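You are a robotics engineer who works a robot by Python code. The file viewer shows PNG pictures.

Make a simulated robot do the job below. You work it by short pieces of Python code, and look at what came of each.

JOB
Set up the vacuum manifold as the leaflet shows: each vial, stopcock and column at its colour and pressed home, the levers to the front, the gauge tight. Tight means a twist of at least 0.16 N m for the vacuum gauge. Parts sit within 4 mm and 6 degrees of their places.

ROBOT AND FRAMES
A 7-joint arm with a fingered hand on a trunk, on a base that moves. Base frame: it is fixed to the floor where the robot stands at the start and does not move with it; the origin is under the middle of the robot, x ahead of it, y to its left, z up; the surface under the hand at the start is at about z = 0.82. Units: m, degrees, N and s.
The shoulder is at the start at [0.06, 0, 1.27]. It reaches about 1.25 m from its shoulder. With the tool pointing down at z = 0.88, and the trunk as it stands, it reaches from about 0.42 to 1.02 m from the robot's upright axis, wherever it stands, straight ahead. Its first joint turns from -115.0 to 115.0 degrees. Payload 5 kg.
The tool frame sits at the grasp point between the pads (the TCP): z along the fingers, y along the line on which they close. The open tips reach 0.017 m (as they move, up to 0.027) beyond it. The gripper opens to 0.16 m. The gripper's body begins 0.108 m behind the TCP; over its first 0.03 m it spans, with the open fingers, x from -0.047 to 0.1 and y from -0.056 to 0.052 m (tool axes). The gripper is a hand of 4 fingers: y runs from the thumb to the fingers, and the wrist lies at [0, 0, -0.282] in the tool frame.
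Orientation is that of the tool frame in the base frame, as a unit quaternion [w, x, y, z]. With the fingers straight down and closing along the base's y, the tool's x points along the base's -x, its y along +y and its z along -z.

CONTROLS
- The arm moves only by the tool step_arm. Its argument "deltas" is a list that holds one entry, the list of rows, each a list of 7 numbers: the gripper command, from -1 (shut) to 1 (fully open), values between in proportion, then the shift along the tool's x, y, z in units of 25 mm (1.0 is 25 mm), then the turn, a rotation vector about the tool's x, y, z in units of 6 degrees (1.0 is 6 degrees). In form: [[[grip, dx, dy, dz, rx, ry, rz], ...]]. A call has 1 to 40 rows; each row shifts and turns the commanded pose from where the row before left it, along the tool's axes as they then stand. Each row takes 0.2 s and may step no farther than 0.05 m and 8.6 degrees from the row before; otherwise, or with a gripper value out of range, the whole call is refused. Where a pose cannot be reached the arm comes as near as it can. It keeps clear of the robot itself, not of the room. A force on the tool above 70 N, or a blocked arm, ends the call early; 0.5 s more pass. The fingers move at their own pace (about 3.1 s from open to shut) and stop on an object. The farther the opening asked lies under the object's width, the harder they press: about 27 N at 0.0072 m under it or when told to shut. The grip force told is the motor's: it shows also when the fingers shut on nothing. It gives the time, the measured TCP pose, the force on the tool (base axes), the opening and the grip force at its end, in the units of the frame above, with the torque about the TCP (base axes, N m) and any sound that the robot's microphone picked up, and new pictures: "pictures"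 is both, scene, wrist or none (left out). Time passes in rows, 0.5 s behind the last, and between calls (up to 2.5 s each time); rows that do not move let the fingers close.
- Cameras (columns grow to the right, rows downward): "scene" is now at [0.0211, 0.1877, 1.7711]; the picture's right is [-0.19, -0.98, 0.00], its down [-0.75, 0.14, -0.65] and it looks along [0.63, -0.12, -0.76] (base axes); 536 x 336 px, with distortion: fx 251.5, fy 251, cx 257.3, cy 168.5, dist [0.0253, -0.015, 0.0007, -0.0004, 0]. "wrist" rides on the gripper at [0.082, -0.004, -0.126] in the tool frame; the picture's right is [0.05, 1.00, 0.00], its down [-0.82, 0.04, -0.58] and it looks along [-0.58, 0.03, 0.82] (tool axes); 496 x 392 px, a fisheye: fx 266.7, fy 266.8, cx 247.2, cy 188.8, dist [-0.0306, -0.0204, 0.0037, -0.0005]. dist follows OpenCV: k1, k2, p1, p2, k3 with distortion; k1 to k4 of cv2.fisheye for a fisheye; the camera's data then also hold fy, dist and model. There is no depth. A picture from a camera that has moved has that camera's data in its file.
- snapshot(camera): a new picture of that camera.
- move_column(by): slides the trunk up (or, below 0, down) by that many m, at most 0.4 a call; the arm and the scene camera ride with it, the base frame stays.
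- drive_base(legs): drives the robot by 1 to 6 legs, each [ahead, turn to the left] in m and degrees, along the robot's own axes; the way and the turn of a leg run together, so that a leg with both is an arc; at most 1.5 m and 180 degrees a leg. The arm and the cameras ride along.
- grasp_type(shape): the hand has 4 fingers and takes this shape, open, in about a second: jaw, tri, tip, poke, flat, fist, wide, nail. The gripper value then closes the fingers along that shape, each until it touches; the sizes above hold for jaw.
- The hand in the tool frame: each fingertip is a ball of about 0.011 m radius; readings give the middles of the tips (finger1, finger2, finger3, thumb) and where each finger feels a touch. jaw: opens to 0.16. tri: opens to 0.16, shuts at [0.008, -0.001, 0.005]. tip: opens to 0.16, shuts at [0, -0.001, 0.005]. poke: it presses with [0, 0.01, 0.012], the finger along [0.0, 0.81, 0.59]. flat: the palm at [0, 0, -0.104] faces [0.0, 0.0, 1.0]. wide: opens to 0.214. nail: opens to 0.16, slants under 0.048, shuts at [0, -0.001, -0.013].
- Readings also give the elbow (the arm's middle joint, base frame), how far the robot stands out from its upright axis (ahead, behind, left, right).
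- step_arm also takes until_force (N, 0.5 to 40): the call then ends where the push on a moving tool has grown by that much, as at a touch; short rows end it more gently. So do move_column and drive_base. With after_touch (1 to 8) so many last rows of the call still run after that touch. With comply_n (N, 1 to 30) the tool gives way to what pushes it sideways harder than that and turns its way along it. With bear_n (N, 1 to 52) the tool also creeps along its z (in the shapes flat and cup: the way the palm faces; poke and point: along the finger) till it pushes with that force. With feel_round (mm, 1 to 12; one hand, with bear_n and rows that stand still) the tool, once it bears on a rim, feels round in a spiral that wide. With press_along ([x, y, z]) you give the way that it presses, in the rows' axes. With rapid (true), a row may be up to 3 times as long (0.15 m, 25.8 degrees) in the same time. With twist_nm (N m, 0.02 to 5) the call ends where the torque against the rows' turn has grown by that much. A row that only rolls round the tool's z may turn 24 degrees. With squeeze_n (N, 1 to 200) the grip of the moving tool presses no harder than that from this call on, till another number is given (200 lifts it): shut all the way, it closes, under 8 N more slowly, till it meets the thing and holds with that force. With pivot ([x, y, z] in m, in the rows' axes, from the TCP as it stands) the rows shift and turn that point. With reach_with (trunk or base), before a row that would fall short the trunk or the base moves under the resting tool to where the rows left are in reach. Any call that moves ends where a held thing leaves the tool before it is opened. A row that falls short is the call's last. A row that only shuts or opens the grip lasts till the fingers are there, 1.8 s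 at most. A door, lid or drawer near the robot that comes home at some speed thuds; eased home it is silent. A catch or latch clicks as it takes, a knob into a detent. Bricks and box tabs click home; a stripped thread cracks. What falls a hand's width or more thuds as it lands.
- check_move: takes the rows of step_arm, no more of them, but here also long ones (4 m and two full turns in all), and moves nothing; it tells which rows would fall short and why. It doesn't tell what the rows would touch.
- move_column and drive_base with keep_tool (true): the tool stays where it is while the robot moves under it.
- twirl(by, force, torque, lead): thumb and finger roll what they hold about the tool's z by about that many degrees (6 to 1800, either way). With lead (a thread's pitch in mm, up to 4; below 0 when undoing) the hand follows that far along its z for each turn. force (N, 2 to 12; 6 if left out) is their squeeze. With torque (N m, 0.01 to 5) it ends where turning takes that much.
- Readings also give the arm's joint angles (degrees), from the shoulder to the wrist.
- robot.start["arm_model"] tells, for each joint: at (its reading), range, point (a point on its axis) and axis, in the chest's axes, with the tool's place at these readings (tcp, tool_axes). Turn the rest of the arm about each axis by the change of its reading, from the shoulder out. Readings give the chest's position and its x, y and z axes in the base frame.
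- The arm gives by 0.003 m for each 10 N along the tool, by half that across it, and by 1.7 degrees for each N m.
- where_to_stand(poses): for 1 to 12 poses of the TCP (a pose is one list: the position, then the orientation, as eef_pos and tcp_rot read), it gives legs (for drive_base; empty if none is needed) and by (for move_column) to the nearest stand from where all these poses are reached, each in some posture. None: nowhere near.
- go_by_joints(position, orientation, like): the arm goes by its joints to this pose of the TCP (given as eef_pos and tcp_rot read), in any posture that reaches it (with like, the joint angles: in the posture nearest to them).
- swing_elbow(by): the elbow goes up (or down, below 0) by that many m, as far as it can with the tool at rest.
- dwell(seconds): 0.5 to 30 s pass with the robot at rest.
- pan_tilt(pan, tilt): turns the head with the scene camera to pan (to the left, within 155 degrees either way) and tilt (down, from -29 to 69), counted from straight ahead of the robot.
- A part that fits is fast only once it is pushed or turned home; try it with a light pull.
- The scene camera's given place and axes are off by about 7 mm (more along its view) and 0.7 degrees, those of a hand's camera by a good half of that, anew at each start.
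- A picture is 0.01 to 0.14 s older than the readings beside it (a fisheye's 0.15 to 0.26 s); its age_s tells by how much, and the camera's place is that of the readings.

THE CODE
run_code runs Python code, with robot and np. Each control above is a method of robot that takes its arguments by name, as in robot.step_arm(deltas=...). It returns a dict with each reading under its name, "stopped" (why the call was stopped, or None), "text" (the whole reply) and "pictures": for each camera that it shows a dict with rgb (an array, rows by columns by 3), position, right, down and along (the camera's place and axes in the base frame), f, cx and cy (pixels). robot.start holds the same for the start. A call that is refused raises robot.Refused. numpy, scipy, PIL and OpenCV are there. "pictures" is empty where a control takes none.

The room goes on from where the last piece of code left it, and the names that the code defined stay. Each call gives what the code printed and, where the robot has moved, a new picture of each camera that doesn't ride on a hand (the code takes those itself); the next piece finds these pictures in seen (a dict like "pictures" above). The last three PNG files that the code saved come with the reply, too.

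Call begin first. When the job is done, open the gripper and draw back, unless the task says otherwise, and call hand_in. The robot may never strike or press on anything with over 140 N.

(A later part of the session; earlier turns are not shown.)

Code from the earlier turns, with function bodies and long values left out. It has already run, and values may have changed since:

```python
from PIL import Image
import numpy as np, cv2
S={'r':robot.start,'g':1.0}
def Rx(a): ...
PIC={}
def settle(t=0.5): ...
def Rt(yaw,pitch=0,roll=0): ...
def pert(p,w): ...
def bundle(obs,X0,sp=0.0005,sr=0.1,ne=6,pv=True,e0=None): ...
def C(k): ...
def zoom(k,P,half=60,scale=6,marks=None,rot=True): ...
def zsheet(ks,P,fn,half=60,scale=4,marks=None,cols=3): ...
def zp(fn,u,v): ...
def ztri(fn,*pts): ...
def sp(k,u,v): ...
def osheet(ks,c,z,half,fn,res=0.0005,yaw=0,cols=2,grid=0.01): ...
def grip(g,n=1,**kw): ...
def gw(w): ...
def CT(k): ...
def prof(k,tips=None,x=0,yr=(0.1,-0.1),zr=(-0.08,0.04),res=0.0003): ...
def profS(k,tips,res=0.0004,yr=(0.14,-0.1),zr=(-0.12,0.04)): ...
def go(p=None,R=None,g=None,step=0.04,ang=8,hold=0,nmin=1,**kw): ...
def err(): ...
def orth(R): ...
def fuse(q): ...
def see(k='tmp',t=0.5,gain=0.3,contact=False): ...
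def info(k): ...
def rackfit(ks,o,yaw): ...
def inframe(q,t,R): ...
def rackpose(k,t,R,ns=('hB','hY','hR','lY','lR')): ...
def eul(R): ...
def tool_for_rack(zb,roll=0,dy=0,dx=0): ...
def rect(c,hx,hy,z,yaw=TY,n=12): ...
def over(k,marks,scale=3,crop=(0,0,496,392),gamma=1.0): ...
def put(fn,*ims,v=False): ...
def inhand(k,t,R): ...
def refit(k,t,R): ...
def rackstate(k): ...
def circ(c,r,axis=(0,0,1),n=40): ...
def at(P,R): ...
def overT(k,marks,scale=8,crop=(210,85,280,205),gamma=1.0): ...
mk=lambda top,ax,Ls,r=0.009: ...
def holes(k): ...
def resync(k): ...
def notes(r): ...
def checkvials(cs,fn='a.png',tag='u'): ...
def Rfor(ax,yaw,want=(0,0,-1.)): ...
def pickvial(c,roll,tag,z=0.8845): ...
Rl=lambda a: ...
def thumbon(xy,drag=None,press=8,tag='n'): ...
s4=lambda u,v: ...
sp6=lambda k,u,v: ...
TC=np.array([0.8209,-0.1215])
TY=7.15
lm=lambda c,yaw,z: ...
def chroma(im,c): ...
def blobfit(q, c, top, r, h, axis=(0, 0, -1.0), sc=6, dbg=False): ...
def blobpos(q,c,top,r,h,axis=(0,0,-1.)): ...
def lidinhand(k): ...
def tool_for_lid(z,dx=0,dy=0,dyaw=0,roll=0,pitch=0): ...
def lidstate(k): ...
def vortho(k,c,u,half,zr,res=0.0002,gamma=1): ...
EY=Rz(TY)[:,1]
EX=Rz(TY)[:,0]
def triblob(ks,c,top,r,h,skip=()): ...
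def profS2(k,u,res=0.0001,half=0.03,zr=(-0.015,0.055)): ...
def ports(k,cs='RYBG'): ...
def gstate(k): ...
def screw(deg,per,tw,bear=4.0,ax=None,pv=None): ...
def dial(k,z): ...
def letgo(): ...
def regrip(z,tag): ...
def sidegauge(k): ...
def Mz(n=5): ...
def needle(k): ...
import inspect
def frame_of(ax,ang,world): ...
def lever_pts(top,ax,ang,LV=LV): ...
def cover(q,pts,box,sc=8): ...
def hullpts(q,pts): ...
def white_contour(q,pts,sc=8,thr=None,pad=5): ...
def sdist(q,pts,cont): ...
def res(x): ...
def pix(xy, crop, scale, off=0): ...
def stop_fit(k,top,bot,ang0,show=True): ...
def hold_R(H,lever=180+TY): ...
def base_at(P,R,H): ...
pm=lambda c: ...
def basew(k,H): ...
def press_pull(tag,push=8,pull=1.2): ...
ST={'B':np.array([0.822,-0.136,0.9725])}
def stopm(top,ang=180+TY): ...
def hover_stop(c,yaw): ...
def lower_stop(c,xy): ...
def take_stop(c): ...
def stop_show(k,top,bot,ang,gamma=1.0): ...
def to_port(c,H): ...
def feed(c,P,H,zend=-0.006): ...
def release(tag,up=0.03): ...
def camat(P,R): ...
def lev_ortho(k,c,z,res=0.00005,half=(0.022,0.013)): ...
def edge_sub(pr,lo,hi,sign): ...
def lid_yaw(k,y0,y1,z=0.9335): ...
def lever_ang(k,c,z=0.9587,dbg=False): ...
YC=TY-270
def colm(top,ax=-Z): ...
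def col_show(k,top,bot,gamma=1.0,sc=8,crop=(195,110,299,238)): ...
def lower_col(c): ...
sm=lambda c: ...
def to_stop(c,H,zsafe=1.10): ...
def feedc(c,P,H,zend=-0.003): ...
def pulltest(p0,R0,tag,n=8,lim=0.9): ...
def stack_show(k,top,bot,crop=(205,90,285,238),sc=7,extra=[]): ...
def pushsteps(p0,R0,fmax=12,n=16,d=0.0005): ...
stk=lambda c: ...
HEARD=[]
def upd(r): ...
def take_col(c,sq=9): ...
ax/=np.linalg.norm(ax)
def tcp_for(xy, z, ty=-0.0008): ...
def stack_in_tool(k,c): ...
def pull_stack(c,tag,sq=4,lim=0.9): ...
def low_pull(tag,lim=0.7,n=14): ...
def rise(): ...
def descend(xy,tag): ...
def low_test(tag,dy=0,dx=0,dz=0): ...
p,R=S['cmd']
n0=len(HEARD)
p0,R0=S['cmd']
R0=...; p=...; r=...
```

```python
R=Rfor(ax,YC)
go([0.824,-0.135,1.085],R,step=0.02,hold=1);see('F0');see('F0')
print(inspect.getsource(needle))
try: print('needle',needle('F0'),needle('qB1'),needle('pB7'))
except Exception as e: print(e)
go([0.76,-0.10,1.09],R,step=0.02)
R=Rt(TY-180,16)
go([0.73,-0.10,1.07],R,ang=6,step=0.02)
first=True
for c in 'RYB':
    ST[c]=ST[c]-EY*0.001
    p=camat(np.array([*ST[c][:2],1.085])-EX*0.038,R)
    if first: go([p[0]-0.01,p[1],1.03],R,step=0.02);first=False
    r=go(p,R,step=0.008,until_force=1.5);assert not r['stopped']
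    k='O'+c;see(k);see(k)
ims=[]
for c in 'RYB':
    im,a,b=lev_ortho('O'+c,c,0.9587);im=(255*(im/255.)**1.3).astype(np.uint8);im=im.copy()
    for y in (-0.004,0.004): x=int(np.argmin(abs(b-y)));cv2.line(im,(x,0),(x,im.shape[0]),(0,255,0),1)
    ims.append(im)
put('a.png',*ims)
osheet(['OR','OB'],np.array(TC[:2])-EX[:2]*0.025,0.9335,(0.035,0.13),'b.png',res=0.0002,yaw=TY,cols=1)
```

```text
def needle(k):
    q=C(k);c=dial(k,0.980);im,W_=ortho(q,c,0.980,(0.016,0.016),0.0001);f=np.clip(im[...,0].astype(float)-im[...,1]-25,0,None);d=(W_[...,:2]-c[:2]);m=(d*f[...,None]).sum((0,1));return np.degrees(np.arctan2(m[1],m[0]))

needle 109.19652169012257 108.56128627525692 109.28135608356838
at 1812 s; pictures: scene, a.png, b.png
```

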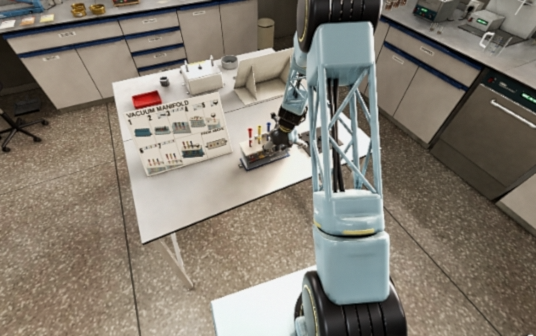

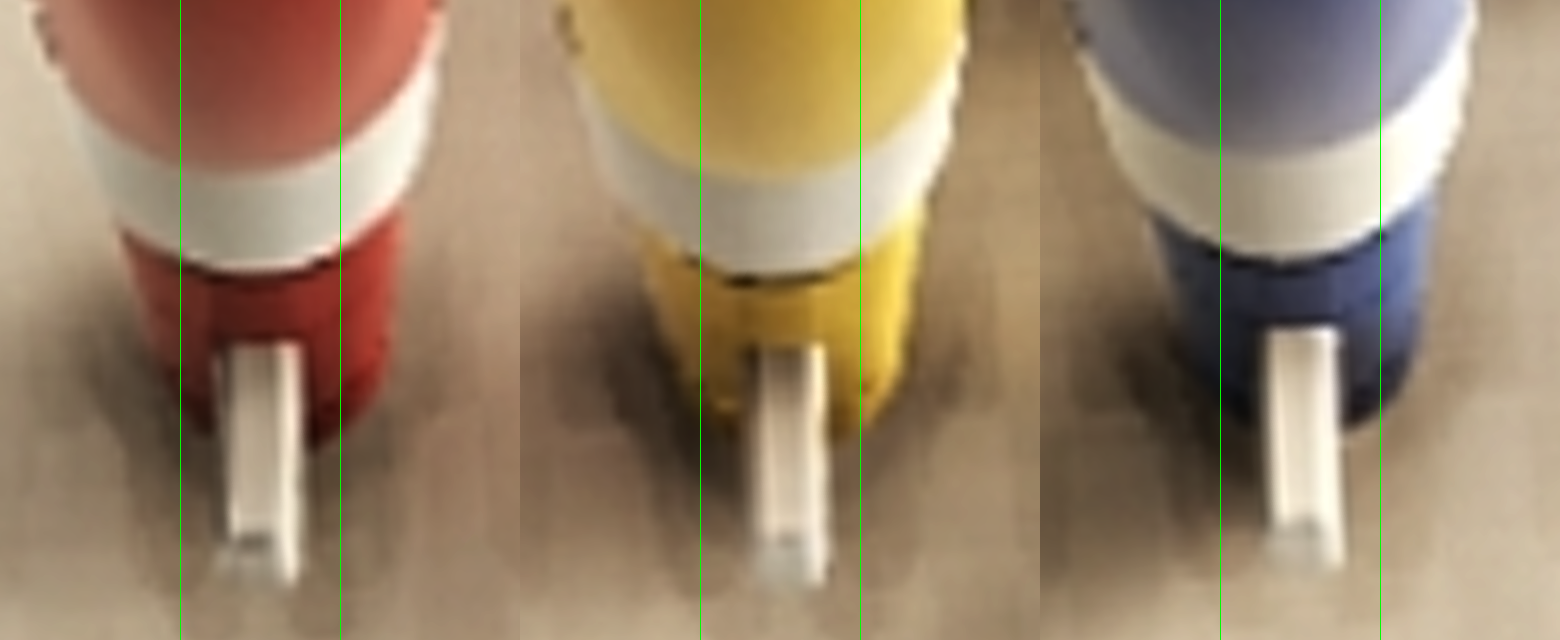

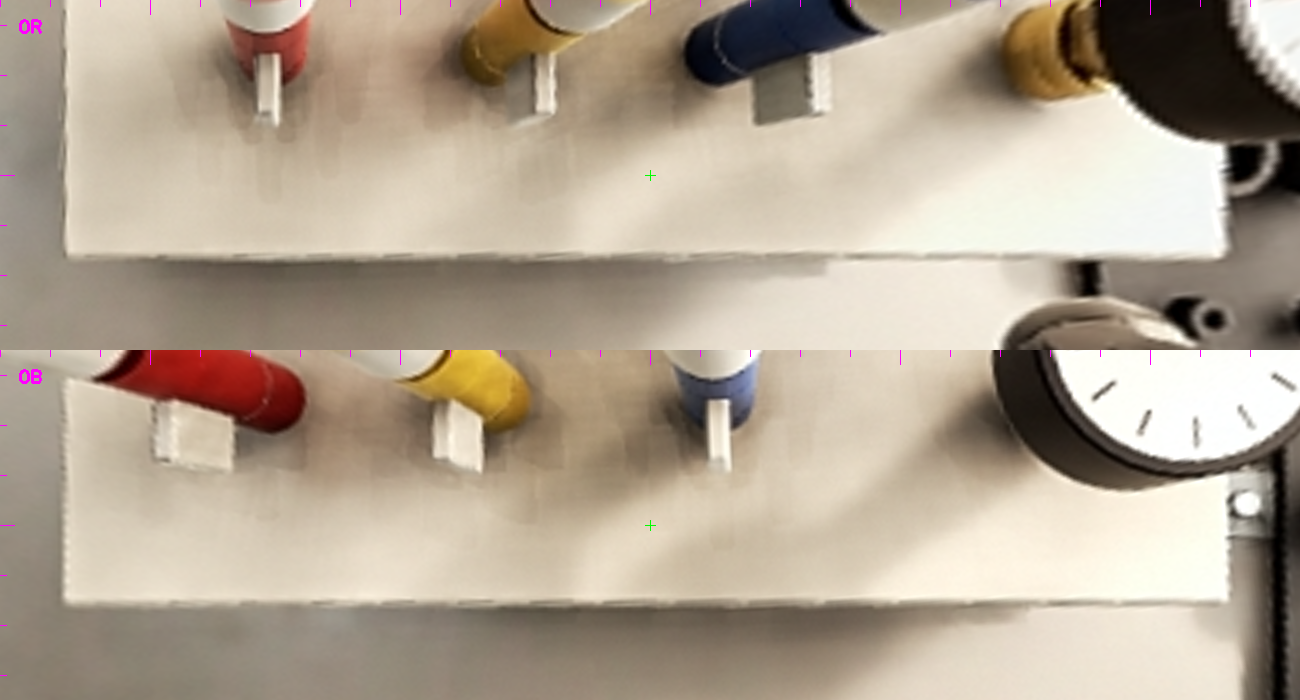

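```python
p,R=S['cmd']
go(p-EX*0.025+[0,0,0.15],R,step=0.02)
go([0.69,-0.12,1.10],Rt(TY-180),ang=6,step=0.02)
go([0.69,-0.12,1.10],Rt(TY-90),ang=8);go([0.69,-0.12,1.10],Rt(TY),ang=8)
R=Rt(TY,-52)
go([0.70,-0.105,1.03],R,ang=6,step=0.02)
r=go([0.725,-0.103,0.97],R,step=0.01,until_force=2);assert not r['stopped']
see('V0');see('V0')
r=go([0.73,-0.103,0.925],R,step=0.01,until_force=2);assert not r['stopped']
see('V1');see('V1')
put('a.png',over('V0',[],3,(60,0,436,330)),over('V1',[],3,(60,0,436,330)))
print(HEARD[-1:])
```

```text
[(1715.6, ['heard: snap'])]
at 1830 s; pictures: scene
```

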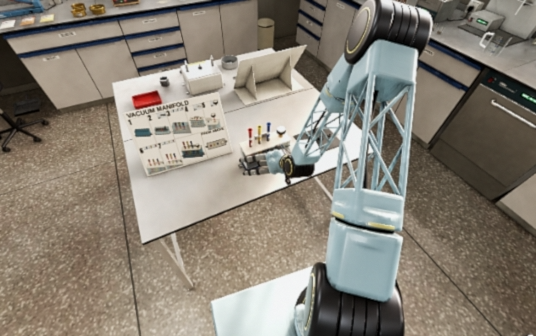

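```python
put('a.png',over('V0',[],3,(60,0,436,330)));put('b.png',over('V1',[],3,(60,0,436,330)))
```

```text
at 1830 s; pictures: a.png, b.png
```

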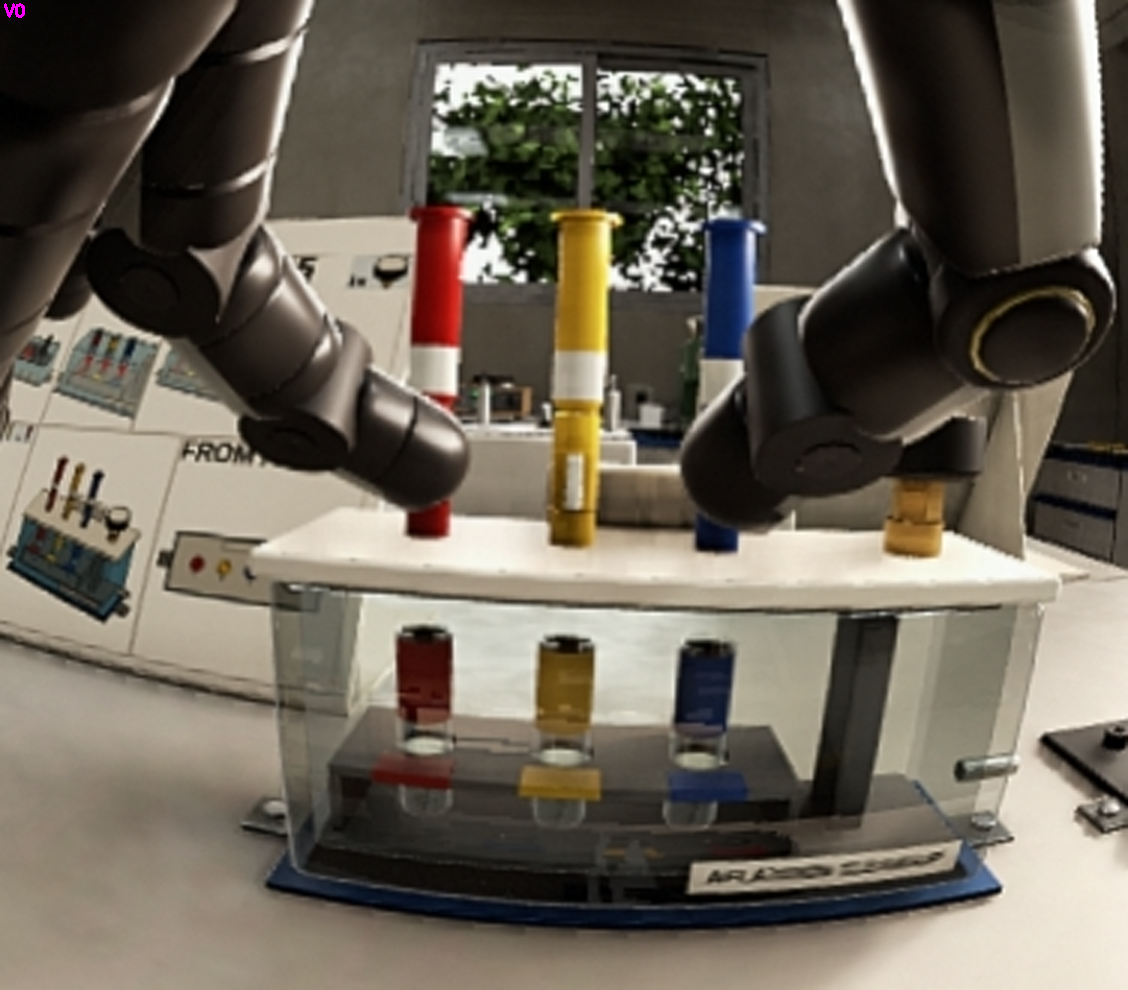

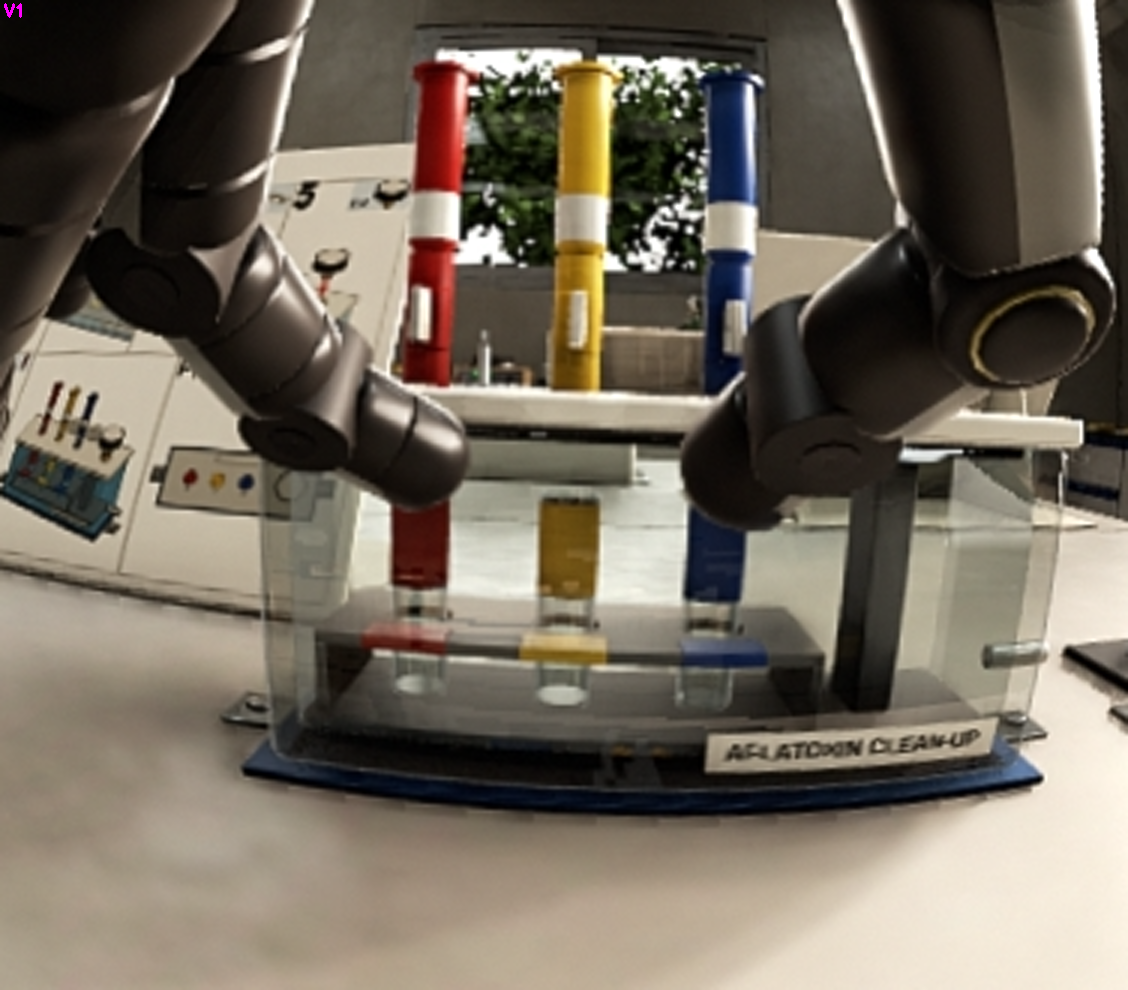

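```python
put('a.png',vortho('V0',TC,-EY,0.125,(0.82,1.045),res=0.00027),vortho('V1',TC,-EY,0.125,(0.82,1.045),res=0.00027))
r=go([0.69,-0.105,1.03],R,step=0.02)
R=Rt(TY)
go([0.62,-0.12,1.12],R,ang=6,step=0.02)
r=grip(1,10,squeeze_n=200)
go([0.55,-0.25,1.15],R,step=0.03,hold=2)
r=settle(2.0);notes(r);print(r['opening'],HEARD[-1:])
q=robot.snapshot(camera='scene')['pictures']['scene']
Image.fromarray(np.hstack([cv2.resize(PIC['s0']['rgb'],None,fx=1.8,fy=1.8,interpolation=cv2.INTER_CUBIC),cv2.resize(q['rgb'],None,fx=1.8,fy=1.8,interpolation=cv2.INTER_CUBIC)])).save('b.png')
```

```text
| [] [0.5498, -0.2499, 1.1491] [0.03, -0.15, -0.12]
0.1597 [(1715.6, ['heard: snap'])]
at 1842 s; pictures: scene, a.png, b.png
```

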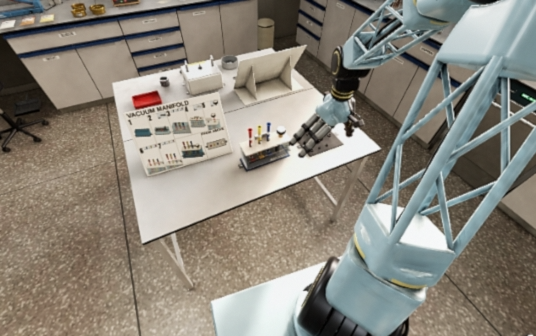

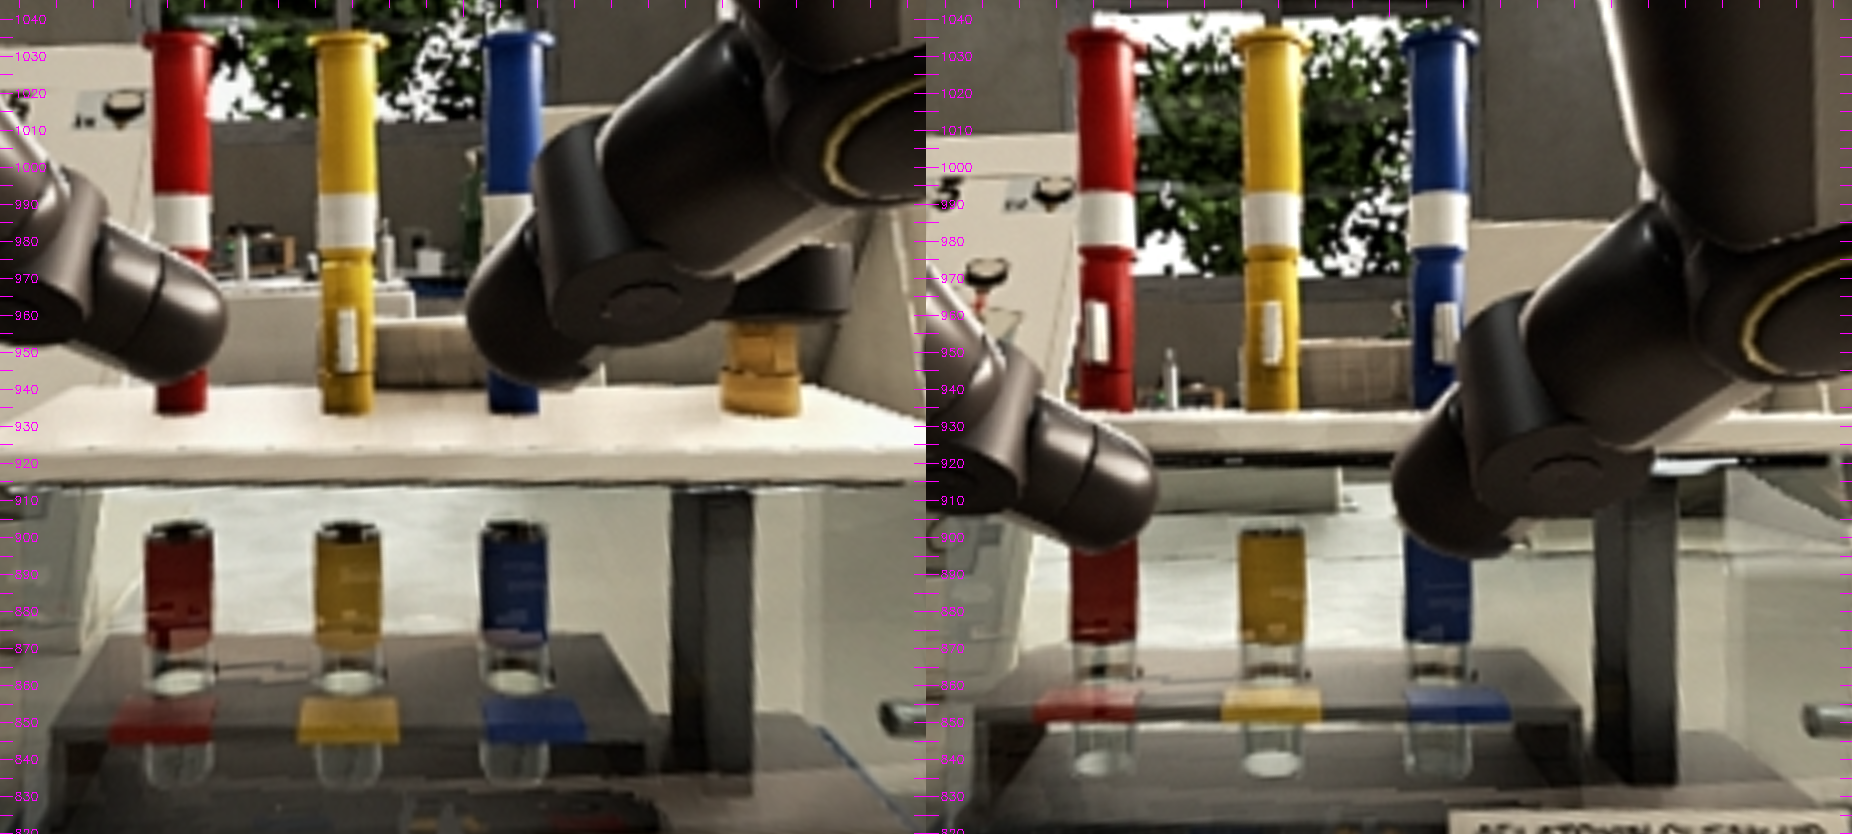

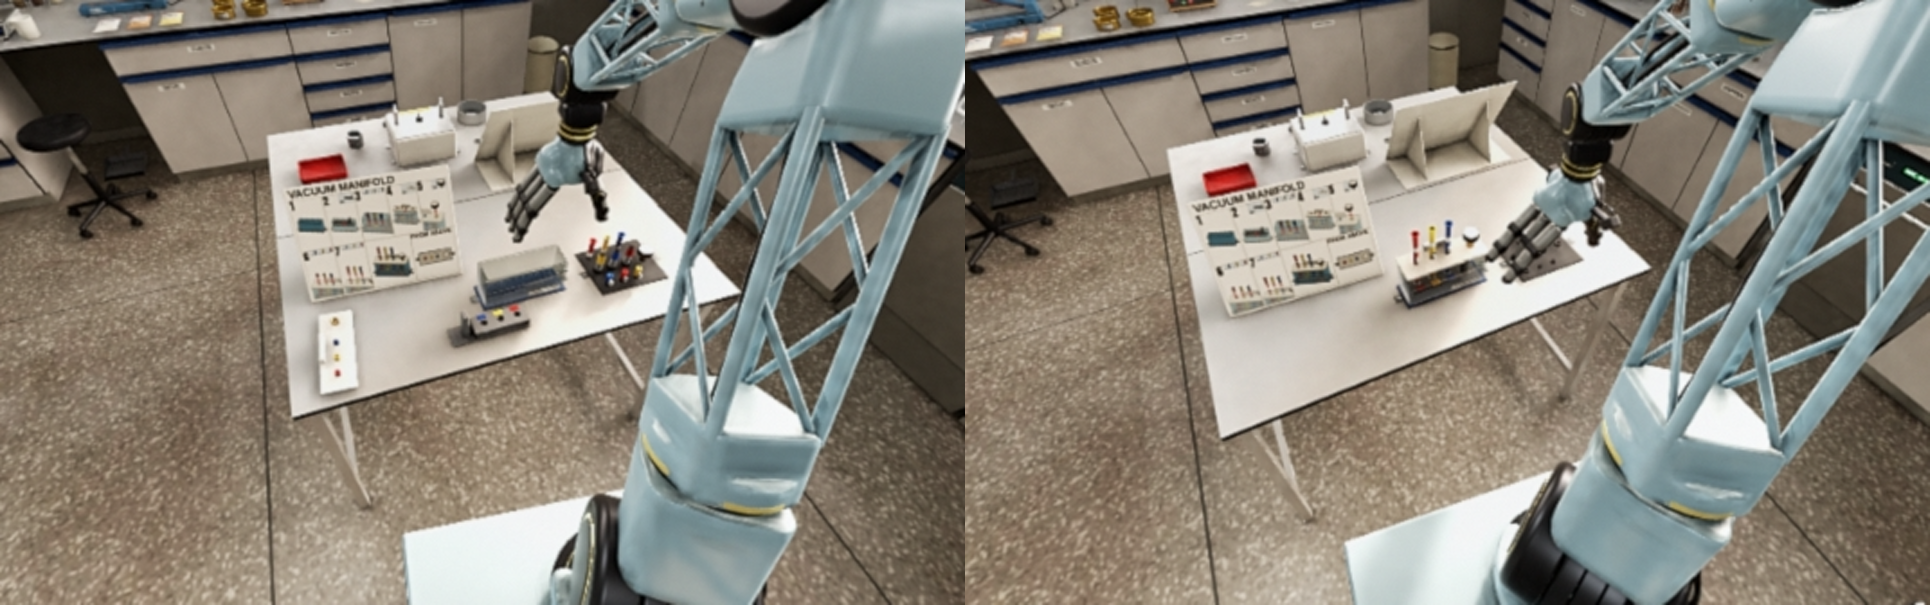

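Request:
hand_in()

```text
Handed in.
```

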